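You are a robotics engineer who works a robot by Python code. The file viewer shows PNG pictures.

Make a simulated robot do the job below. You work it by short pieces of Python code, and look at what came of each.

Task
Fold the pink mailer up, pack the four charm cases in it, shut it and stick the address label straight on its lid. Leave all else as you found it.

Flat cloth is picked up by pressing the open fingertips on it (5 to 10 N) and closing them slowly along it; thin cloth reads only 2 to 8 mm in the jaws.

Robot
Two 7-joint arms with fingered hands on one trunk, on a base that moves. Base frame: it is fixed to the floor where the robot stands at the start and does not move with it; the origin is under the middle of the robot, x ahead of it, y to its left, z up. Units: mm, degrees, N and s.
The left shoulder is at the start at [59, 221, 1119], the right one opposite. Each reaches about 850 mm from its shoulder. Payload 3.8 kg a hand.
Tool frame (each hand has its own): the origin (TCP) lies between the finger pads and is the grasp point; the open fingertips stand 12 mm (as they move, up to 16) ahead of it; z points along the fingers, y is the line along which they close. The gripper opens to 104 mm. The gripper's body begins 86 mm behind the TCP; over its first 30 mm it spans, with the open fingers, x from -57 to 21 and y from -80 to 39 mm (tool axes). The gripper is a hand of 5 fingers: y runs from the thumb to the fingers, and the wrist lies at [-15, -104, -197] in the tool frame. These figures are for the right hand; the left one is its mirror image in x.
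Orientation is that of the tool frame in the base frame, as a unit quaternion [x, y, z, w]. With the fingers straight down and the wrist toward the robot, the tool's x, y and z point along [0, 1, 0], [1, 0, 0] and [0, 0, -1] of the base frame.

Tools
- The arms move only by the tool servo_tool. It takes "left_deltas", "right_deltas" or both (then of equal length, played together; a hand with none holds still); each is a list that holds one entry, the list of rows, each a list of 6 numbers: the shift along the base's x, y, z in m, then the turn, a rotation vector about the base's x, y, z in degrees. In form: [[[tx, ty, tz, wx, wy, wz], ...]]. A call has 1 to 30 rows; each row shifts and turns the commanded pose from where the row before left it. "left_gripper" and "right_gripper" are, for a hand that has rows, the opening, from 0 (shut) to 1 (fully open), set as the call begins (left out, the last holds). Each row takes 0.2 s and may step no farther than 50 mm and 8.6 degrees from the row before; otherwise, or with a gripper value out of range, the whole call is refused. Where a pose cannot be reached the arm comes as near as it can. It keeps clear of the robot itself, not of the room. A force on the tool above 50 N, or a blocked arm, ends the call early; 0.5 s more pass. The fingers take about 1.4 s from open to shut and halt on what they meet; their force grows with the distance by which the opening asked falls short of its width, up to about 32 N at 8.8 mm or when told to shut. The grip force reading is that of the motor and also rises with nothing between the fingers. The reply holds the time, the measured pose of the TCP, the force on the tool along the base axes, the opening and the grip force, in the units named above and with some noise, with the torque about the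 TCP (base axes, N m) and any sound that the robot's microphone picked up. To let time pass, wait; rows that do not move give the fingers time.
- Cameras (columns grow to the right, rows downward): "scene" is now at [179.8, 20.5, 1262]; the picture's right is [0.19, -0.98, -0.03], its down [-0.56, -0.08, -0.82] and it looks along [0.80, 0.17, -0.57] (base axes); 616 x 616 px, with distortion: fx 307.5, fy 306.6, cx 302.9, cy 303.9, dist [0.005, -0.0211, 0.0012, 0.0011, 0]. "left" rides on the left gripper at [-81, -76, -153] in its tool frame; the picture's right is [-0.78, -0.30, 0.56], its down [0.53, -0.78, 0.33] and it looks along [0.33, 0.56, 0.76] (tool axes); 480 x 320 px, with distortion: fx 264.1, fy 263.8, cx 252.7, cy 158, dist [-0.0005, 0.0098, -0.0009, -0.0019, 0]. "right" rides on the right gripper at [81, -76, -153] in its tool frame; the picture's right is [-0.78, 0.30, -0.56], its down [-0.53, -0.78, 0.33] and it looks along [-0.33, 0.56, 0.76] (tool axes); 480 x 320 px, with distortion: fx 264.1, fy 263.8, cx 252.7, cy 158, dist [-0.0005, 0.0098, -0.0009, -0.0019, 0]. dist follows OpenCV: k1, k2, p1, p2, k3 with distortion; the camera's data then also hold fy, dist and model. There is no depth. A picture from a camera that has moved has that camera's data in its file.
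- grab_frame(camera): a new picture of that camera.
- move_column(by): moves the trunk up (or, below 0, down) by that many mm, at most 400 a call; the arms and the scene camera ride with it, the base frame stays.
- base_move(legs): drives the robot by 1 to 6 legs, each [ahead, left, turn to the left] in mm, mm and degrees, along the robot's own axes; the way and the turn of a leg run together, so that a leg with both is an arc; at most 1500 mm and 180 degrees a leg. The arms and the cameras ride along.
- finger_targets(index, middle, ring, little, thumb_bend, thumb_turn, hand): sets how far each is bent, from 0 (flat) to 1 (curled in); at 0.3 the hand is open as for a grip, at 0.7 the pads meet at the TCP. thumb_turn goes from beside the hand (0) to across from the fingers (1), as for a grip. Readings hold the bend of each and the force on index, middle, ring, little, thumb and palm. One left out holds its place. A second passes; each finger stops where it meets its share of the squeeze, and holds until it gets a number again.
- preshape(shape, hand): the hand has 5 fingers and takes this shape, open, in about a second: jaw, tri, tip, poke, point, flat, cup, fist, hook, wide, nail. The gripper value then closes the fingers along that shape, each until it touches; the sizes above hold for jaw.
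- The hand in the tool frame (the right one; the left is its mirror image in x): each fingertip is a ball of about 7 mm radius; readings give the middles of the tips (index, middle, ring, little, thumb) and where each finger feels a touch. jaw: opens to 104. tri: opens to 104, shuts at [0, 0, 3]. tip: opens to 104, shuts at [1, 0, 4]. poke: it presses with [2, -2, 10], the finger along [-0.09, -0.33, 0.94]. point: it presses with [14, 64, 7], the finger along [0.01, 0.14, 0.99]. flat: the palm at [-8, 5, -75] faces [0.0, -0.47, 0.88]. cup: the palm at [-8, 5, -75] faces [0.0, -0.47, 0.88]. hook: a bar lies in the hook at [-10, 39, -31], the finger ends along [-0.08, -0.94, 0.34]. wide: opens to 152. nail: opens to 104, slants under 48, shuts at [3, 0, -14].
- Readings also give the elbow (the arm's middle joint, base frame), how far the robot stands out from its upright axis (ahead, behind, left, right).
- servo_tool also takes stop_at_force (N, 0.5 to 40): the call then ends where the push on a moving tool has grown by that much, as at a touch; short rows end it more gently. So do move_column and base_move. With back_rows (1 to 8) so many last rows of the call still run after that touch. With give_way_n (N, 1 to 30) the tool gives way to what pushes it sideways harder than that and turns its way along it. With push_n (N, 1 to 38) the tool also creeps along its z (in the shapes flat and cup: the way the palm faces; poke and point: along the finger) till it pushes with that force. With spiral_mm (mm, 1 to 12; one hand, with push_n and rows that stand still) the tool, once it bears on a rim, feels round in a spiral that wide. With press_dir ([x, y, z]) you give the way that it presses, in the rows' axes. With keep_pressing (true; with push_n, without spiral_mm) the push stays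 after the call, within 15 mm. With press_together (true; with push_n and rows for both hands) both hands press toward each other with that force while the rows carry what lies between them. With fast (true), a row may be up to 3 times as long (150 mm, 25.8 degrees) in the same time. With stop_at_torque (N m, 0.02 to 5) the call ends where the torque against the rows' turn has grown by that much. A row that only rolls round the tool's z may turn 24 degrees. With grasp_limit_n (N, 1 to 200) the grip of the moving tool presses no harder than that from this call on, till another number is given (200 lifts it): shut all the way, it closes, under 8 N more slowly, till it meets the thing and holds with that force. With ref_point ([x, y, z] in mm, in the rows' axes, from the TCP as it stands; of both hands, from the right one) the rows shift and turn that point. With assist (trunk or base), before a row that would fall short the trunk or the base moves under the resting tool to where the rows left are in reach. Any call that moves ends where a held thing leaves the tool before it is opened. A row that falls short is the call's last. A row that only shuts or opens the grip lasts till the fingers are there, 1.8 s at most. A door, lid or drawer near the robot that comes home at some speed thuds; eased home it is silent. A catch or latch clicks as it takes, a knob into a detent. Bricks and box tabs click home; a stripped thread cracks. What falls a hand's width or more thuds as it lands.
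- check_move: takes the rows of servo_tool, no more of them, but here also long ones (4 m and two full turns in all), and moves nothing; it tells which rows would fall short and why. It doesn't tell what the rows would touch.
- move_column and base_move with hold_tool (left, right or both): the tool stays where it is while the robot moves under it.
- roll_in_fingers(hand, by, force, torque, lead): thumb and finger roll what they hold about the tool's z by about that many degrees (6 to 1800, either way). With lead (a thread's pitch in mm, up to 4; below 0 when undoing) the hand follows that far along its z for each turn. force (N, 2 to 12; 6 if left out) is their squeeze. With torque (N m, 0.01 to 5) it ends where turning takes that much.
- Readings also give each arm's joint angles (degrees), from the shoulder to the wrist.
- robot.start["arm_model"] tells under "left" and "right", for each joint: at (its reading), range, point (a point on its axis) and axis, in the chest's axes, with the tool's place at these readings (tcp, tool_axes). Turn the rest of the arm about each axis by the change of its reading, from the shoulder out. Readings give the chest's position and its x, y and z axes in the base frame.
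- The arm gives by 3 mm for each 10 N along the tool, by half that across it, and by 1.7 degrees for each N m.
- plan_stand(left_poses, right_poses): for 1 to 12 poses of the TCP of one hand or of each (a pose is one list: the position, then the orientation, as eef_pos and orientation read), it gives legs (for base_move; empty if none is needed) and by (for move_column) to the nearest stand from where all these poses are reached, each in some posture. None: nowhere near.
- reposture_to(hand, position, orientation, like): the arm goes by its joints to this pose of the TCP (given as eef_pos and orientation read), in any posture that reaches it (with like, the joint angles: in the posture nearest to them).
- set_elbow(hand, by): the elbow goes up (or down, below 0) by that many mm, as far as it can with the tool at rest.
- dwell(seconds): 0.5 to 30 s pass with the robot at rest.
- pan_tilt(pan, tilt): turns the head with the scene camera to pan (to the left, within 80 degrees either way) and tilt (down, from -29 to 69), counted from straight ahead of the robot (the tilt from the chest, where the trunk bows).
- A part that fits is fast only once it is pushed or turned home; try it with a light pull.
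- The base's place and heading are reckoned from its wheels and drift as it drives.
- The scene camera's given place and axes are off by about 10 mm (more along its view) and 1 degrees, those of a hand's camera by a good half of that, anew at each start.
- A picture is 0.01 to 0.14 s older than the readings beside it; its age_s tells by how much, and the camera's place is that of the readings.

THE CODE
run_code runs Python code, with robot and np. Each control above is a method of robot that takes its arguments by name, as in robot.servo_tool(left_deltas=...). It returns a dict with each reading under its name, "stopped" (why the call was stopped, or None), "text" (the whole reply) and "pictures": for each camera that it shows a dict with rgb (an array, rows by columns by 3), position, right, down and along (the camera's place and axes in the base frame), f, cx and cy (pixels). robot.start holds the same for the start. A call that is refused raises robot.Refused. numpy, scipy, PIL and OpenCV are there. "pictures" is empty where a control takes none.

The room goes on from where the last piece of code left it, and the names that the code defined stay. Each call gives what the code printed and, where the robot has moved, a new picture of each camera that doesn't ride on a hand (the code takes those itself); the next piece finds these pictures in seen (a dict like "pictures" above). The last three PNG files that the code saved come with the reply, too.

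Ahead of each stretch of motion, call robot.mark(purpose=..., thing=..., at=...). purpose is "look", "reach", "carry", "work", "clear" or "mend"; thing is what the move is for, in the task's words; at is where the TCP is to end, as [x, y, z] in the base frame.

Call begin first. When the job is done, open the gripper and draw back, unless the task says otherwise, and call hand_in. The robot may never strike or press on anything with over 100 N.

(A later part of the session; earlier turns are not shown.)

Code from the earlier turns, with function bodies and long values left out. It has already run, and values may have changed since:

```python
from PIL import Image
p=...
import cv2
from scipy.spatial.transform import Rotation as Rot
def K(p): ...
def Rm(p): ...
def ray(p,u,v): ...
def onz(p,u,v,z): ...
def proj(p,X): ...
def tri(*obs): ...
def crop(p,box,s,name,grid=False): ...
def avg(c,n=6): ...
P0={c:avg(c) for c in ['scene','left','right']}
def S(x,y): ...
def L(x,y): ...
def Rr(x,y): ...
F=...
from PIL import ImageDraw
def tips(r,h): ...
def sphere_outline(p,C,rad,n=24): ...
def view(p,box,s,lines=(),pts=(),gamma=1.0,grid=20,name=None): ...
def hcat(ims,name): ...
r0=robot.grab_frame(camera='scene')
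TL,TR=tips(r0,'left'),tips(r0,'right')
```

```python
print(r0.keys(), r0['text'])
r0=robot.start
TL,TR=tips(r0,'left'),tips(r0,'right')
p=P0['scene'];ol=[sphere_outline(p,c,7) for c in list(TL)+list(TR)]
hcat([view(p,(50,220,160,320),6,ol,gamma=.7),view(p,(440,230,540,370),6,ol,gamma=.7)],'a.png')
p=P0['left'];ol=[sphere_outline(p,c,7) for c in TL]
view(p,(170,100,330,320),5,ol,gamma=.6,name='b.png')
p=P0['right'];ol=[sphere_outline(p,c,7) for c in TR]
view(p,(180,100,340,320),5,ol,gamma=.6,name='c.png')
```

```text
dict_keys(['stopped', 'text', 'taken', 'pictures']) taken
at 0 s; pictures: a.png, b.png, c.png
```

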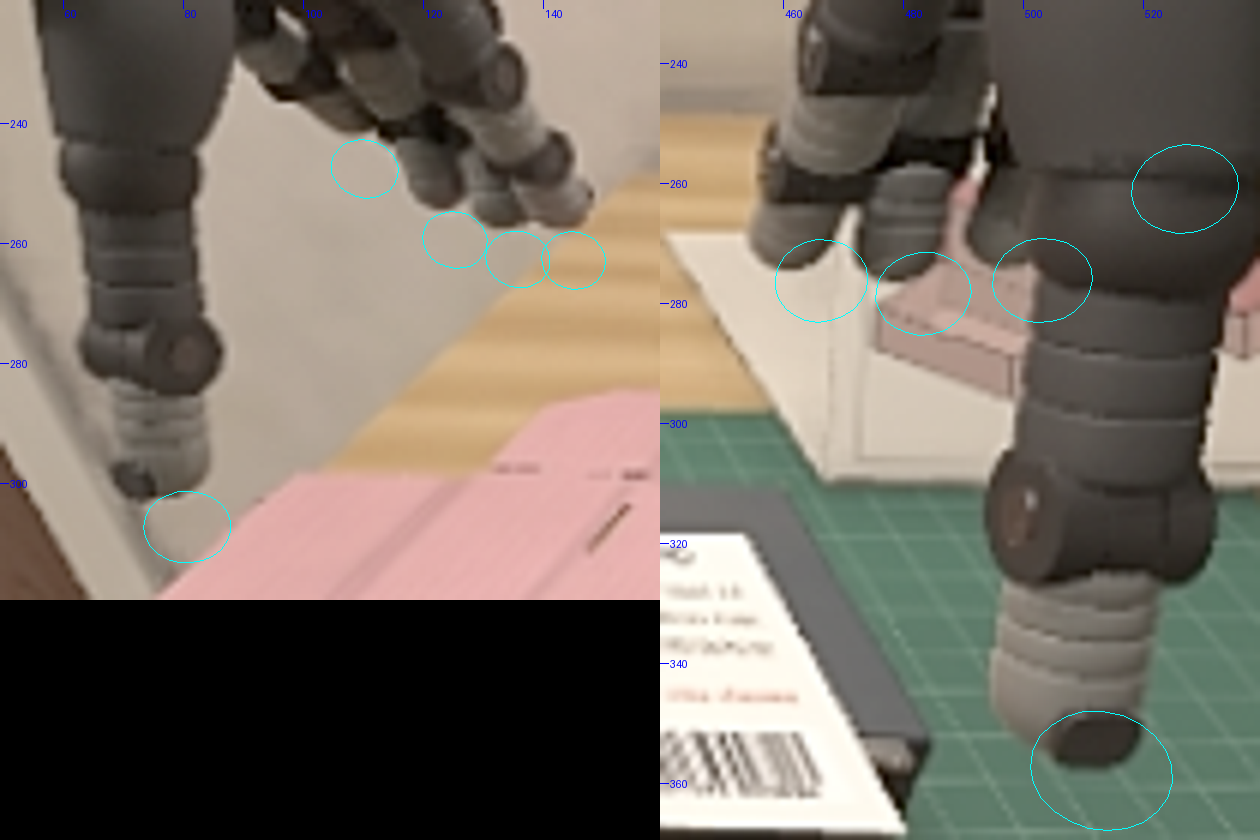

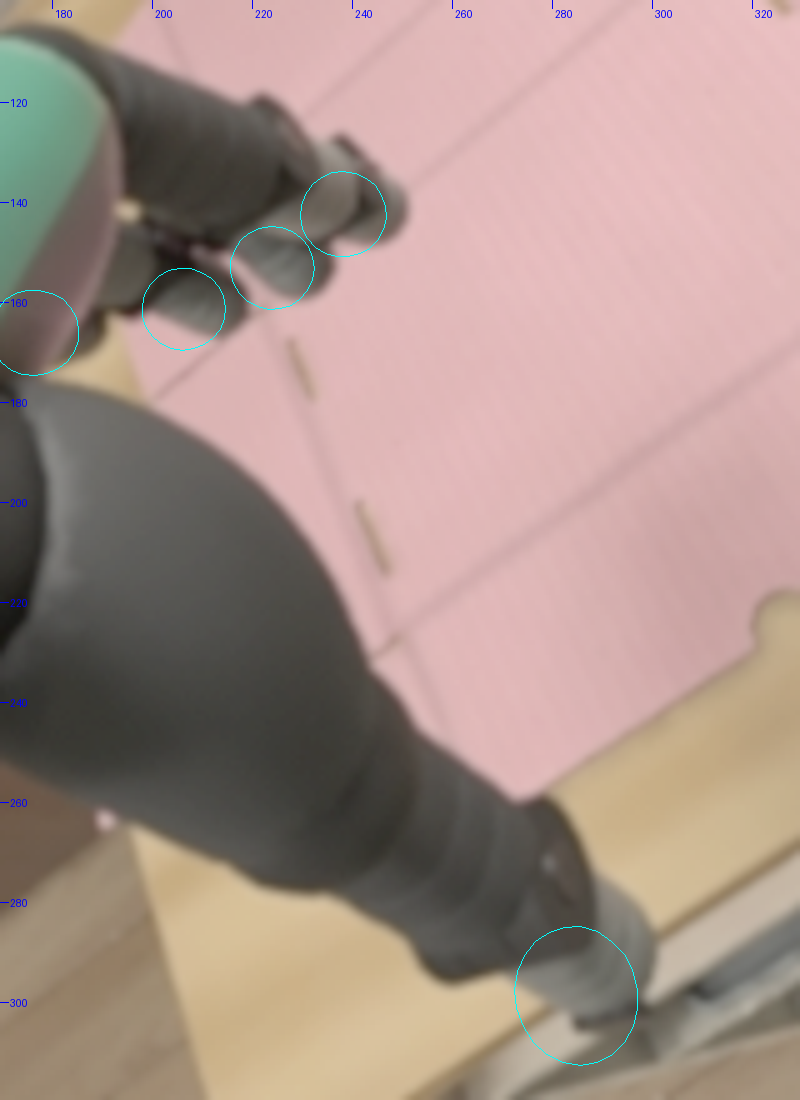

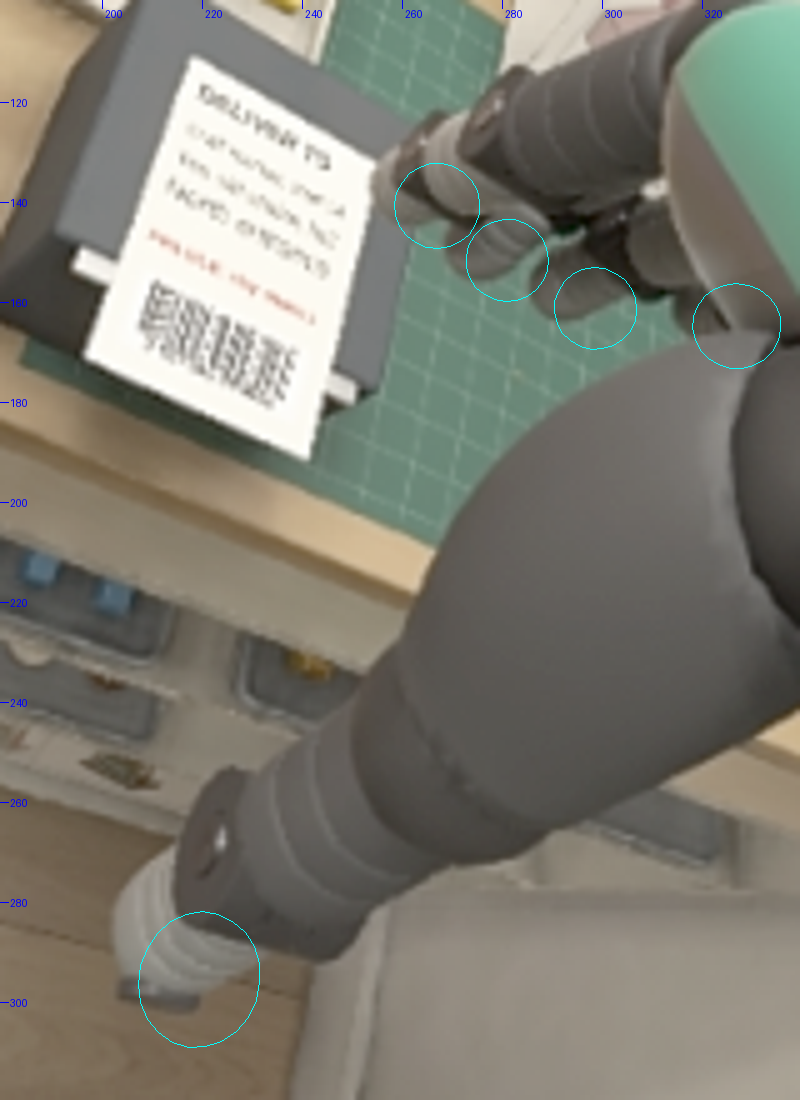

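```python
from scipy.optimize import least_squares
CAL={c:np.zeros(6) for c in ['scene','left','right']}
def corr(p,c):
    R=Rm(p);U,_,Vt=np.linalg.svd(R);R=U@Vt
    q=dict(p);q['position']=np.array(p['position'])+R@c[3:];R2=R@Rot.from_rotvec(np.radians(c[:3])).as_matrix()
    q['right'],q['down'],q['along']=R2.T;return q
def s1(x,y): return ('scene',40+x/5-.5,235+y/5-.5)
def l1(x,y): return ('left',170+x/4-.5,y/4-.5)
def s2(x,y): return ('scene',320+x/5-.5,220+y/5-.5)
def r2(x,y): return ('right',140+x/6-.5,y/6-.5)
def r3(x,y): return ('right',x/6-.5,y/6-.5)
OBS={ # name:(zgroup,obs)
'slotRB_far':('floor',[s1(1031,361),l1(593,369)]),'slotRB_near':('floor',[s1(1013,403),l1(632,411)]),
'slotRF_far':('floor',[s1(984,472),l1(698,484)]),'slotRF_near':('floor',[s1(964,518),l1(746,536)]),
'slotLB_far':('floor',[s1(574,346),l1(232,673)]),'slotLB_near':('floor',[s1(541,385),l1(250,718)]),
'slotLF_far':('floor',[s1(484,451),l1(286,802)]),'slotLF_near':('floor',[s1(443,498),l1(310,860)]),
'FR':('floor',[s1(957,559),l1(790,570)]),'BR':('floor',[s1(1050,337),l1(577,335)]),
'innerR_near':(None,[s1(1336,563),l1(1162,271),r3(592,461)]),'innerR_far':(None,[s1(1358,358),l1(881,97),r3(827,168)]),
'innerR_hinge':(None,[s1(1152,561),l1(968,425),r3(272,292)]),
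'earFR':(None,[s1(1108,663),l1(1078,541),r3(100,428)]),'earFR2':(None,[s1(1035,685),l1(1037,615)]),'frontR':(None,[s1(902,690),l1(918,712)]),
'notchR':(None,[s1(626,674),l1(658,884)]),'notchL':(None,[s1(568,670),l1(605,919)]),
'lidR':(None,[s1(1120,128),l1(372,142)]),'lidBR':(None,[s1(1072,261),l1(495,266)]),'lidflapR':(None,[s1(1217,157),l1(480,78)]),
'lab1':('lab',[s2(442,490),r2(471,667)]),'lab2':('lab',[s2(670,495),r2(692,795)]),'lab3':('lab',[s2(528,736),r2(340,1026)]),'lab4':('lab',[s2(806,745),r2(610,1152)]),
'disp1':('disp',[s2(369,453),r2(429,563)]),'disp2':('disp',[s2(430,655),r2(307,880)]),'disp3':('disp',[s2(826,665),r2(693,1070)]),
'dispb':('mat',[s2(394,810),r2(210,970)]),'mat':('mat',[s2(464,843),r2(263,1040)]),'sheetfoot':('mat',[s2(602,245),r2(892,400)]),
'g1':('case',[s2(174,288),r2(405,146)]),'g2':('case',[s2(231,288),r2(474,192)]),'b1':('case',[s2(206,372),r2(360,295)]),'b2':('case',[s2(254,398),r2(395,367)]),
'y1':('case',[s2(400,398),r2(558,467)]),'y2':('case',[s2(419,433),r2(547,527)]),'p1':('case',[s2(378,289),r2(633,308)]),'p2':('case',[s2(390,318),r2(618,357)])}
TIP=[('scene',TL[4],76,296),('scene',TL[0],141.5,252),('scene',TL[1],132.5,252.5),('scene',TL[2],122,249.5),('scene',TR[0],461.3,267),('scene',TR[1],479,268.8),('scene',TR[4],508,347),
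('left',TL[0],242.5,141),('left',TL[1],228,151),('left',TL[2],210.5,159),('left',TL[4],288,291.5),
('right',TR[0],262,136.5),('right',TR[1],277,147.5),('right',TR[2],294,155.5),('right',TR[4],214.5,287)]
names=list(OBS);cams=list(CAL);groups=['floor','lab','disp','mat','case']
X0=np.array([tri(*[(P0[c],u,v) for c,u,v in OBS[n][1]])[0] for n in names])
def res(x):
    C={c:corr(P0[c],x[6*i:6*i+6]) for i,c in enumerate(cams)};g=dict(zip(groups,x[18:23]));X=x[23:].reshape(-1,3);o=[]
    for i,c in enumerate(cams):
        s=1 if c=='scene' else .6;o+=list(x[6*i:6*i+3]/(.7*s))+list(x[6*i+3:6*i+6]/(7*s))
    for n,P in zip(names,X):
        for c,u,v in OBS[n][1]:o+=list((proj(C[c],P)[0]-[u,v])/.5)
        if OBS[n][0]:o.append((P[2]-g[OBS[n][0]])/.5)
    o.append((g['floor']-g['mat'])/1.5)
    for c,P,u,v in TIP:o+=list((proj(C[c],P)[0]-[u,v])/1.5)
    return np.array(o)
x0=np.r_[np.zeros(18),880,950,950,880,890,X0.ravel()]
sol=least_squares(res,x0);x=sol.x
cov=np.linalg.inv(sol.jac.T@sol.jac);sd=np.sqrt(np.diag(cov))
print(sol.cost,len(sol.fun)-len(x));
for i,c in enumerate(cams):CAL[c]=x[6*i:6*i+6];print(c,CAL[c].round(2),sd[6*i:6*i+6].round(2))
print(dict(zip(groups,x[18:23].round(1))),sd[18:23].round(1))
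XB=dict(zip(names,x[23:].reshape(-1,3)))
for n in names:print(n,XB[n].round(1))
```

```text
16.473121982942 101
scene [-0.67  0.36 -0.46  1.76  7.19 -0.1 ] [0.22 0.2  0.14 1.71 1.42 0.95]
left [ 0.12 -0.06 -0.2  -2.61  2.   -3.92] [0.24 0.28 0.18 1.15 1.16 1.43]
right [ 0.04 -0.05 -0.21  3.35  3.85 -2.59] [0.26 0.22 0.15 1.   1.23 1.35]
{'floor': np.float64(851.4), 'lab': np.float64(923.8), 'disp': np.float64(923.2), 'mat': np.float64(851.3), 'case': np.float64(862.6)} [2.7 2.6 2.8 2.8 4.5]
slotRB_far [705.  262.4 851.3]
slotRB_near [674.1 259.2 851.3]
slotRF_far [626.9 254.4 851.4]
slotRF_near [596.9 251.2 851.5]
slotLB_far [682.1 478.4 851.4]
slotLB_near [653.3 476.1 851.3]
slotLF_far [605.2 471.3 851.4]
slotLF_near [574.8 468.7 851.4]
FR [575.5 245.6 851.4]
BR [725.7 260.1 851.3]
innerR_near [598.8 102.  850.1]
innerR_far [733.5 115.2 849.4]
innerR_hinge [587.5 172.9 851.5]
earFR [534.3 172.3 850.1]
earFR2 [519.4 194.8 850.8]
frontR [509.4 239.4 851.4]
notchR [498.7 339.4 852.5]
notchL [496.7 361.6 852.4]
lidR [940.6 292.6 846.3]
lidBR [797.4 273.5 846.8]
lidflapR [918.  227.8 846.5]
lab1 [623.9 -73.5 923.9]
lab2 [ 633.9 -148.7  923.8]
lab3 [510.5 -87.6 923.8]
lab4 [ 520.1 -164.1  923.8]
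disp1 [644.9 -49.9 923.1]
disp2 [539.9 -63.5 923.3]
disp3 [ 555.3 -178.7  923.2]
dispb [541.3 -63.6 851.3]
mat [531.4 -85.2 851.3]
sheetfoot [ 956.5 -194.   851.3]
g1 [855.7  26.6 862.6]
g2 [860.9  -1.2 862.6]
b1 [779.9   8.5 862.6]
b2 [762.6 -13.6 862.6]
y1 [773.7 -77.4 862.6]
y2 [746.9 -83.9 862.6]
p1 [870.4 -72.6 862.6]
p2 [842.3 -76.8 862.6]
at 0 s; pictures: none, as the robot has not moved
```

```python
def ortho(p,O,ex,ey,xr,yr,s=2,step=20,lines=()):
    # picture: right = ex, up = ey ; plane through O
    xs=np.arange(xr[0],xr[1],1/s);ys=np.arange(yr[1],yr[0],-1/s)
    G=np.array(O)+xs[None,:,None]*np.array(ex)+ys[:,None,None]*np.array(ey)
    c=(G-p['position'])@Rm(p);x=c[...,0]/c[...,2];y=c[...,1]/c[...,2];k1,k2,p1,p2,k3=p['dist'];r=x*x+y*y;f=1+k1*r+k2*r*r
    u=(x*f+2*p1*x*y+p2*(r+2*x*x))*p['f']+p['cx'];v=(y*f+p1*(r+2*y*y)+2*p2*x*y)*p['fy']+p['cy'];u[(c[...,2]<0)|(r>2.5)]=-99
    im=Image.fromarray(cv2.remap(p['rgb'],u.astype(np.float32),v.astype(np.float32),cv2.INTER_CUBIC));d=ImageDraw.Draw(im)
    for a in range(int(np.ceil(xr[0]/step))*step,int(xr[1]),step):
        X=(a-xr[0])*s;d.text((X+2,2),str(a),fill='blue')
        for b in range(int(np.ceil(yr[0]/step))*step,int(yr[1]),step):
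            Y=(yr[1]-b)*s;d.line([X-1,Y,X+1,Y],fill='blue');d.line([X,Y-1,X,Y+1],fill='blue')
    for b in range(int(np.ceil(yr[0]/step))*step,int(yr[1]),step):d.text((2,(yr[1]-b)*s-5),str(b),fill='blue')
    for l in lines:d.line([((a-xr[0])*s,(yr[1]-b)*s) for a,b in l],fill=(0,255,255))
    return im
C0={c:corr(P0[c],CAL[c]) for c in cams}
sl=[XB[n] for n in names[:8]];Oc=np.mean(sl,0)
er=(np.mean(sl[:4],0)-np.mean(sl[4:],0));print(np.linalg.norm(er));er[2]=0;er/=np.linalg.norm(er);ef=np.cross([0,0,1],er)
print(Oc,er,ef,np.degrees(np.arctan2(ef[1],ef[0])))
ortho(C0['scene'],Oc,er,ef,(-300,300),(-200,400)).save('a.png')
ortho(C0['left'],Oc,er,ef,(-300,300),(-200,400)).save('b.png')
```

```text
217.90116902688266
[639.79281367 365.20336806 851.36785403] [ 0.10025001 -0.99496228  0.        ] [ 0.99496228  0.10025001 -0.        ] 5.753567298850667
at 0 s; pictures: a.png, b.png
```

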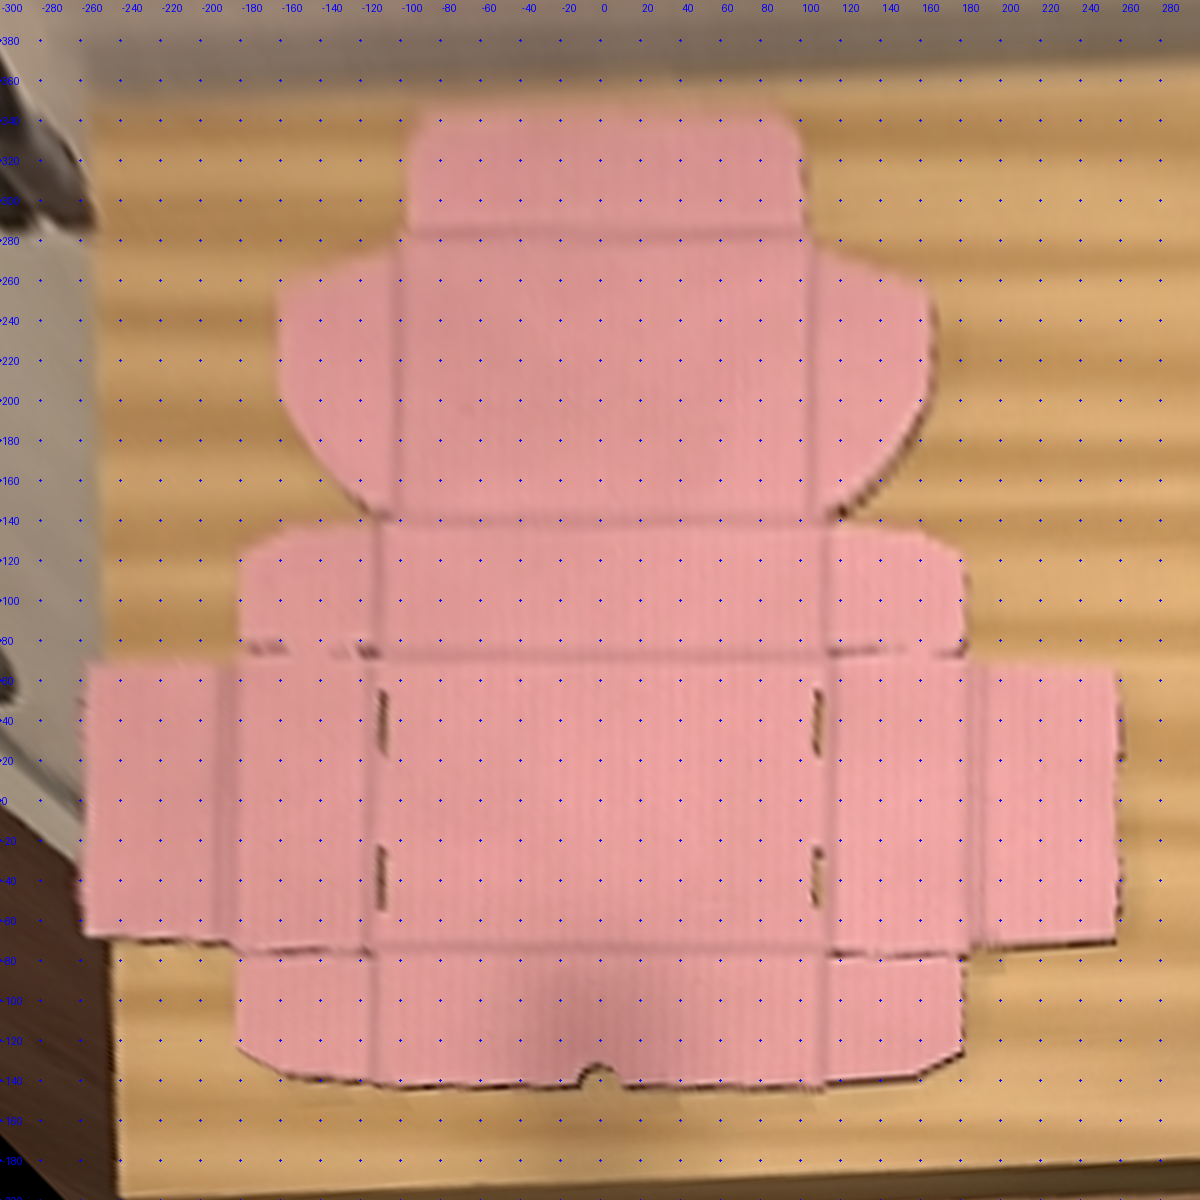

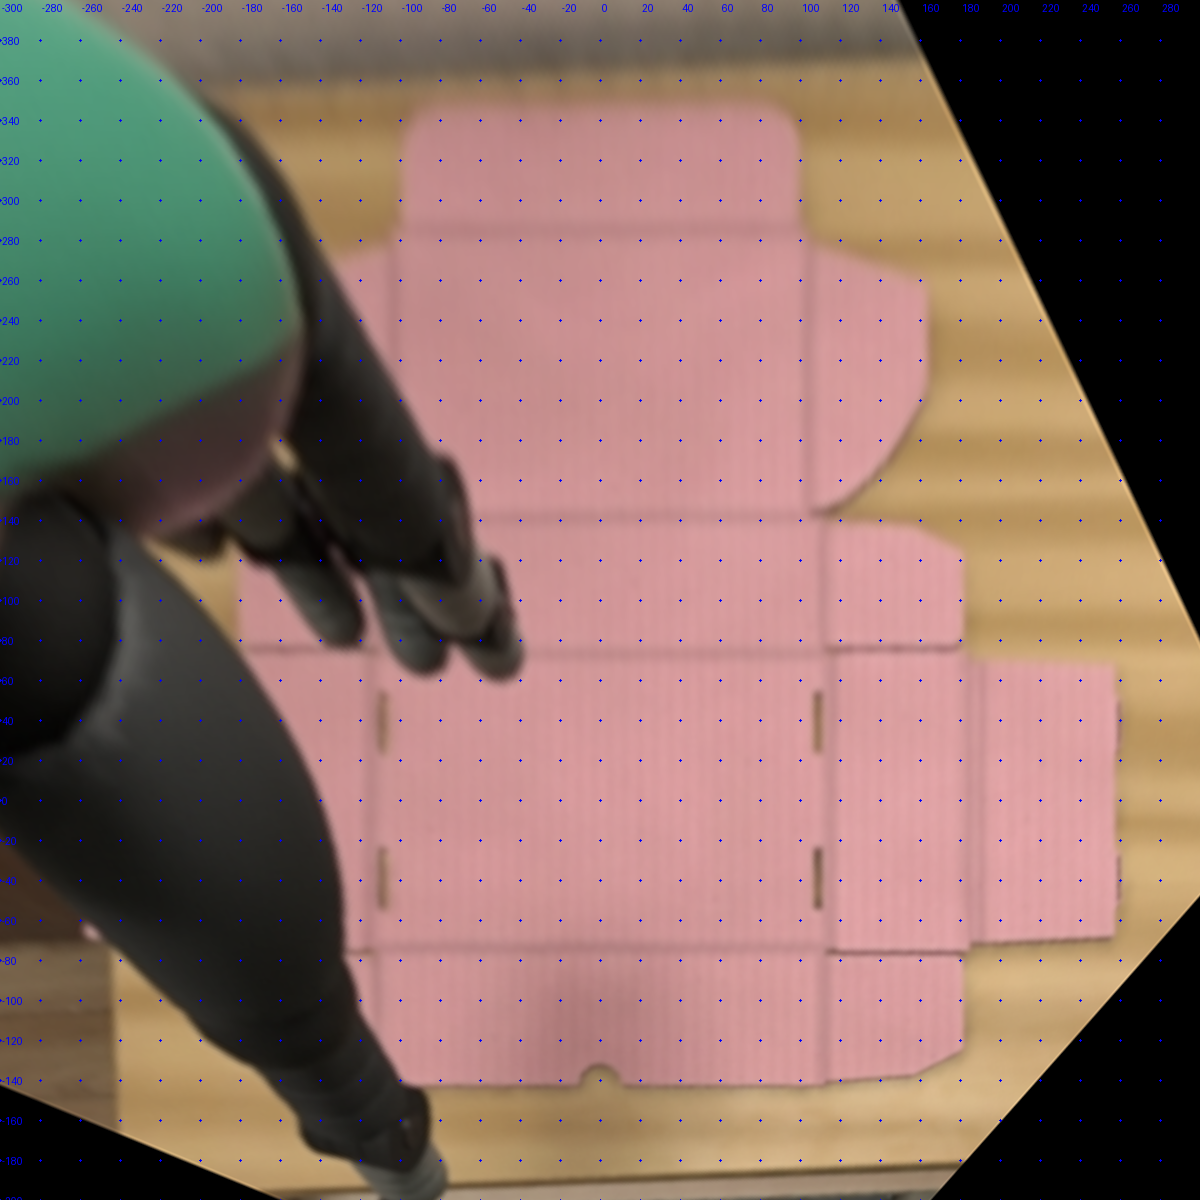

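```python
robot.mark(purpose='look',thing='pink mailer',at=[420.8,-91.4,1104.2])
r=robot.pan_tilt(pan=0,tilt=42)
ST=r
print(r['text'])
P1=avg('scene')
print({k:v for k,v in P1.items() if k!='rgb'})
view(P1,(0,0,616,616),2,name='a.png')
```

```text
t: 1.2
left_eef_pos: [474.3, 336.6, 1066.8]
left_orientation: [0.707, 0.707, 0.0, 0.0]
left_contact_force: [-0.4, 0.0, -0.2]
left_torque: [-0.03, -0.04, -0.01]
left_width: 103.7
left_grasp_force: 0.1
left_shape: jaw
left_bend: [0.3, 0.3, 0.3, 0.3, 0.3, 0.97]
left_finger forces: [0.0, 0.0, 0.0, 0.0, 0.0, 0.0]
left_fingertips: [[-5.1, 57.9, 3.1], [11.2, 58.5, 4.1], [27.9, 59.3, 0.1], [43.8, 57.3, -19.1], [-0.4, -59.4, 1.4]]
left_joint angles: [50.0, 51.4, 2.1, 119.0, 57.1, -112.0, 22.8]
left_elbow: [200.0, 449.4, 1001.4]
right_eef_pos: [420.8, -91.4, 1104.3]
right_orientation: [0.708, 0.707, 0.0, 0.0]
right_contact_force: [0.5, -0.1, 0.1]
right_torque: [0.01, 0.01, -0.01]
right_width: 103.6
right_grasp_force: 0.0
right_shape: jaw
right_bend: [0.3, 0.3, 0.3, 0.3, 0.3, 0.97]
right_finger forces: [0.0, 0.0, 0.0, 0.0, 0.0, 0.0]
right_fingertips: [[5.9, 58.6, 2.3], [-10.8, 59.5, 4.0], [-27.8, 58.8, -0.3], [-42.6, 57.5, -18.9], [0.8, -59.0, 2.3]]
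right_joint angles: [97.8, 39.1, -52.1, 126.2, -109.3, 114.8, -107.2]
right_elbow: [301.6, -385.1, 1130.9]
trunk travel left (down, up): [-200.0, 256.0]
robot x, y, heading: [2.8, -0.5, 0.1]
stands out: [550.0, 316.0, 528.0, 456.0]
chest position: [19.3, -0.6, 1125.3]
chest axes: [[0.9851, 0.0, -0.1721], [0.0, 1.0, -0.0001], [0.1721, 0.0001, 0.9851]]
head pan, tilt: [0.1, 42.1]
{'position': array([1.6560e+02, 2.0000e-01, 1.2337e+03]), 'right': array([ 1.1e-03, -1.0e+00, -1.0e-04]), 'down': array([-0.7878, -0.0008, -0.6159]), 'along': array([ 0.6159,  0.0008, -0.7878]), 'f': 307.5, 'cx': 302.9, 'cy': 303.9, 'fy': 306.6, 'dist': array([ 0.005 , -0.0211,  0.0012,  0.0011,  0.    ]), 'model': 'radial', 'age_s': 0.033}
at 1 s; pictures: scene, a.png
```

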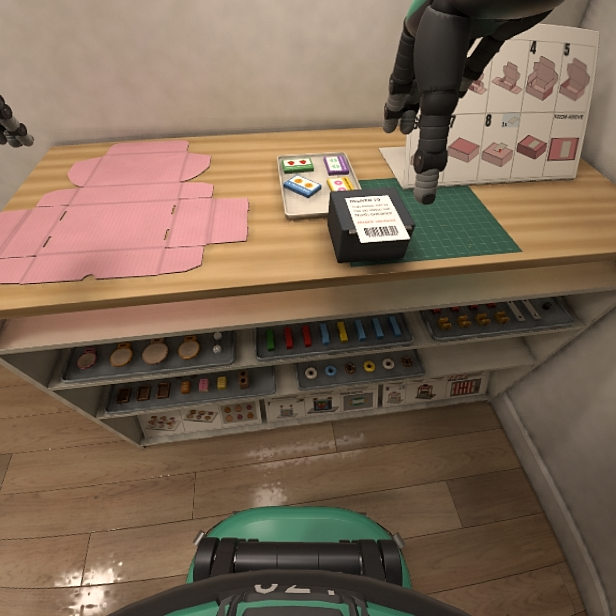

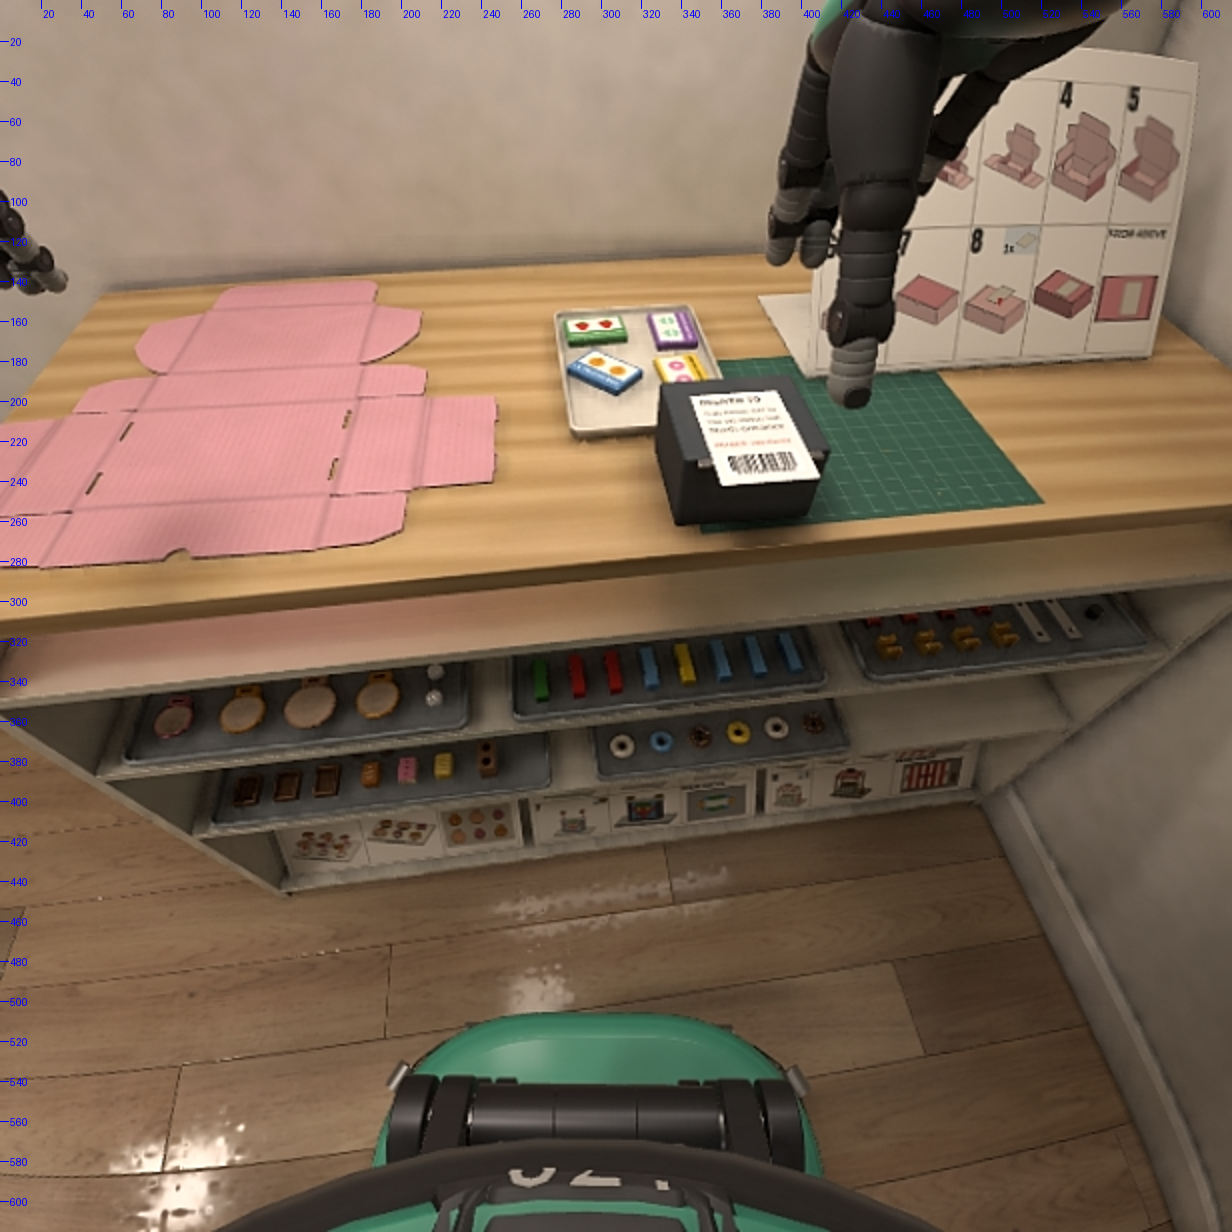

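```python
view(P1,(440,20,610,190),7,name='a.png',grid=0)
C1=corr(P1,CAL['scene'])
for z in (150,250,300):print('base front',onz(C1,297,506.5,z).round())
for uv in [(0,310),(300,284),(615,252)]:print('edge',onz(C1,*uv,850).round())
print('foot',onz(C1,143,445,0).round(),onz(C1,488,399,0).round())
print('corner',onz(C0['scene'],14.5,385.5,850).round(),onz(C0['scene'],155.5,249,850).round())
AM=robot.start['arm_model']
def fk_chest(h,q,full=False):
    m=AM[h];R=np.eye(3);t=np.zeros(3);P=[];A=[]
    for a,p,qi,q0 in zip(m['axis'],m['point'],q,m['at']):
        a=np.array(a);a=a/np.linalg.norm(a);p=np.array(p);P.append(R@p+t);A.append(R@a)
        Ri=Rot.from_rotvec(a*np.radians(qi-q0)).as_matrix();t=t+R@(p-Ri@p);R=R@Ri
    T=R@np.array(m['tcp'])+t;Rt=R@np.array(m['tool_axes']).T
    return (T,Rt,P,A) if full else (T,Rt)
def chest(r): return np.array(r['chest position']),np.array(r['chest axes']).T
for h in('left','right'):
    T,Rt,P,A=fk_chest(h,ST[h+'_joint angles'],True);c,Rc=chest(ST);print(c+Rc@T,(Rc@Rt).round(3),[(c+Rc@p).round() for p in P])
```

```text
base front [234.   6. 150.]
base front [227.   5. 250.]
base front [223.   5. 300.]
edge [433. 463. 850.]
edge [490.   1. 850.]
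edge [ 578. -580.  850.]
foot [432. 582.   0.] [ 616. -769.    0.]
corner [419. 584. 850.] [960. 653. 850.]
[ 473.31149202  336.93296917 1065.72744244] [[ 0.001  1.    -0.001]
 [ 1.    -0.    -0.001]
 [-0.001 -0.001 -1.   ]] [array([  58.,  151., 1119.]), array([  58.,  220., 1119.]), array([  94.,  289., 1077.]), array([198., 449., 999.]), array([ 267.,  432., 1082.]), array([ 369.,  352., 1263.]), array([ 402.,  352., 1219.])]
[ 420.00229406  -92.78103046 1103.88081667] [[ 0.     1.     0.002]
 [ 1.    -0.     0.001]
 [ 0.001  0.002 -1.   ]] [array([  58., -153., 1119.]), array([  58., -222., 1119.]), array([ 126., -277., 1116.]), array([ 300., -388., 1128.]), array([ 324., -301., 1190.]), array([ 315., -108., 1301.]), array([ 348., -108., 1257.])]
at 1 s; pictures: a.png
```

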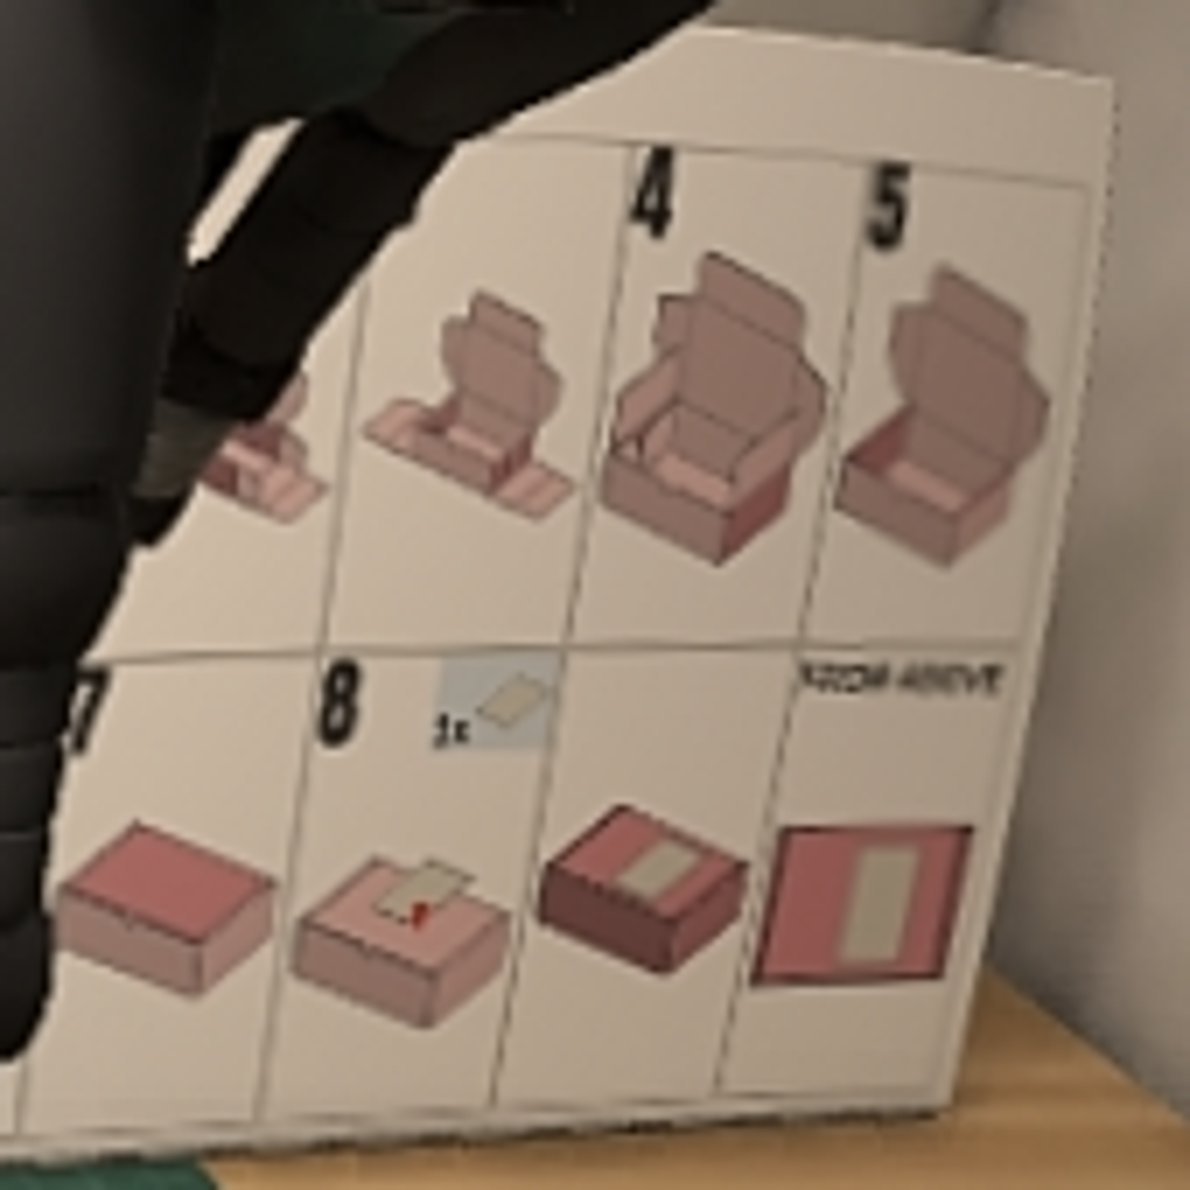

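```python
robot.mark(purpose='reach',thing='pink mailer',at=[572,325,1104])
r=robot.base_move(legs=[[164,351,7.4]])
ST=r
print(r['text'])
P2={c:avg(c) for c in cams}
view(P2['scene'],(0,0,616,616),2,name='a.png')
view(P2['left'],(0,0,480,320),2,name='b.png')
view(P2['right'],(0,0,480,320),2,name='c.png')
```

```text
t: 4.0
left_eef_pos: [573.1, 754.0, 1066.3]
left_orientation: [0.662, 0.75, -0.001, 0.0]
left_contact_force: [0.3, 0.5, -0.2]
left_torque: [0.0, 0.01, 0.02]
left_width: 103.7
left_grasp_force: 0.0
left_shape: jaw
left_bend: [0.3, 0.3, 0.3, 0.3, 0.3, 0.97]
left_finger forces: [0.1, 0.0, 0.0, 0.0, 0.0, 0.0]
left_fingertips: [[-5.1, 57.9, 3.1], [11.2, 58.5, 4.1], [27.9, 59.3, 0.1], [43.8, 57.3, -19.1], [-0.4, -59.4, 1.4]]
left_joint angles: [50.0, 51.4, 2.1, 119.0, 57.1, -112.0, 22.8]
left_elbow: [284.4, 829.5, 998.1]
right_eef_pos: [574.6, 320.2, 1102.3]
right_orientation: [0.662, 0.75, -0.001, 0.001]
right_contact_force: [-0.7, -0.1, 0.9]
right_torque: [-0.04, -0.03, 0.02]
right_width: 103.6
right_grasp_force: 0.1
right_shape: jaw
right_bend: [0.3, 0.3, 0.3, 0.3, 0.3, 0.97]
right_finger forces: [0.0, 0.1, 0.0, 0.0, 0.1, 0.0]
right_fingertips: [[5.9, 58.6, 2.3], [-10.8, 59.5, 4.0], [-27.8, 58.8, -0.3], [-42.6, 57.5, -18.9], [0.8, -59.0, 2.3]]
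right_joint angles: [97.8, 39.1, -52.1, 126.2, -109.3, 114.8, -107.2]
right_elbow: [491.8, 9.2, 1130.6]
trunk travel left (down, up): [-200.0, 256.0]
robot x, y, heading: [143.3, 362.3, 7.2]
stands out: [551.0, 361.0, 528.0, 455.0]
chest position: [164.8, 361.4, 1126.3]
chest axes: [[0.9772, 0.1234, -0.1725], [-0.1254, 0.9921, -0.0008], [0.1711, 0.0224, 0.985]]
head pan, tilt: [0.1, 42.1]
at 4 s; pictures: scene, a.png, b.png, c.png
```

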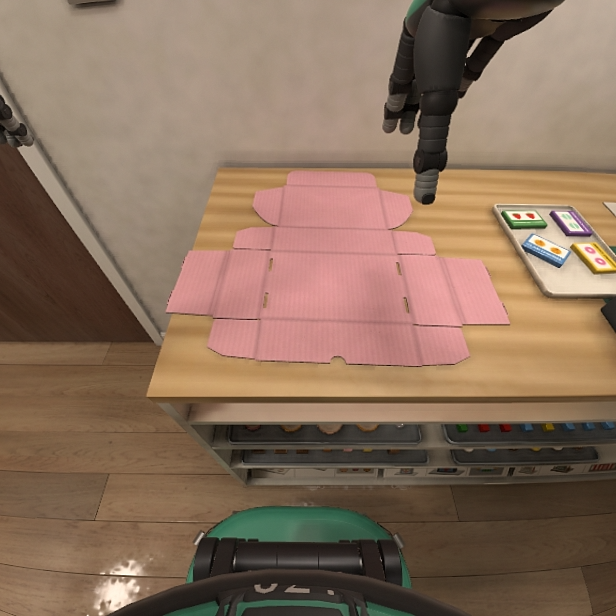

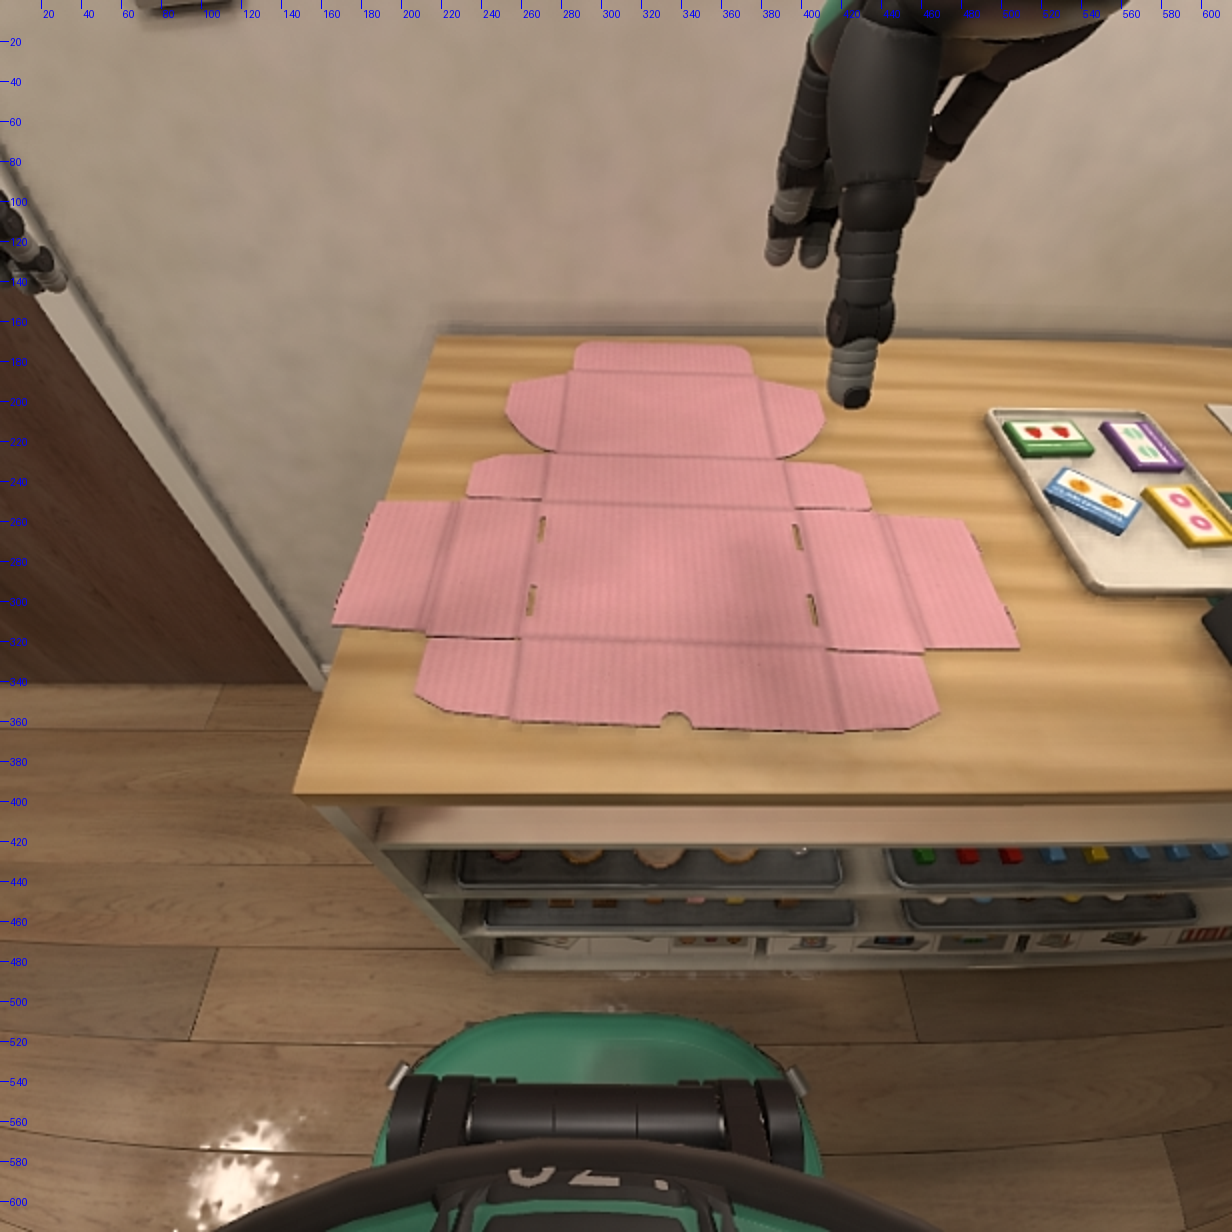

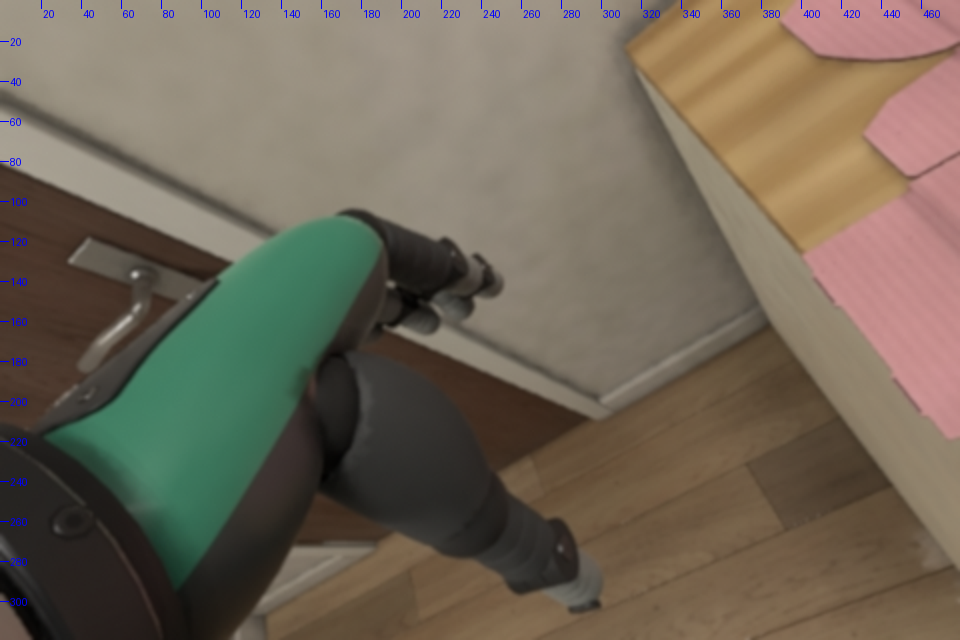

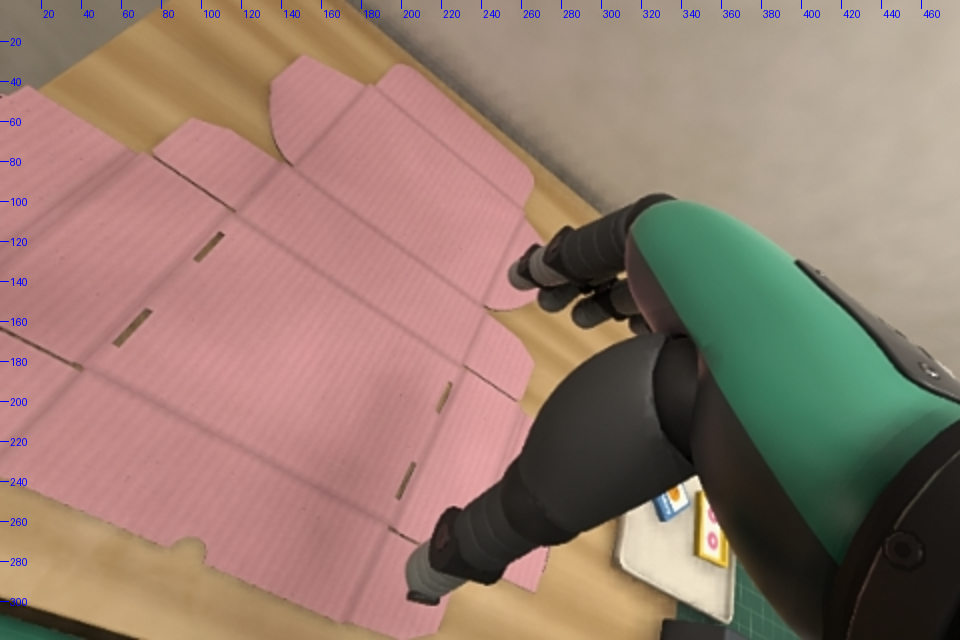

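```python
C2={c:corr(P2[c],CAL[c]) for c in cams}
c0=onz(C2['scene'],146.3,396,850);c1=onz(C2['scene'],615,396.3,850);c2=onz(C2['scene'],217.5,167.5,850)
print(c0,c1,c2,np.degrees(np.arctan2(*(c2-c0)[1::-1])),np.degrees(np.arctan2(*(c0-c1)[1::-1]))-90)
HW=7.4
EV=np.array([np.cos(np.radians(HW)),np.sin(np.radians(HW)),0]);EU=np.array([EV[1],-EV[0],0]);EZ=np.array([0,0,1.]);RW=np.array([EU,EV,EZ]).T
OW=np.array([c0[0],c0[1],850.])
ortho(C2['scene'],OW+[0,0,1.4],EU,EV,(-40,560),(-20,580)).save('a.png')
ortho(C2['right'],OW+[0,0,1.4],EU,EV,(-40,560),(-20,580)).save('b.png')
ortho(C2['left'],OW+[0,0,1.4],EU,EV,(-40,560),(-20,580)).save('c.png')
```

```text
[419.66489378 587.3331843  850.        ] [497.30485906  -8.97492133 850.        ] [963.42535838 661.27829938 850.        ] 7.744057934639426 7.418241961693681
at 4 s; pictures: a.png, b.png, c.png
```

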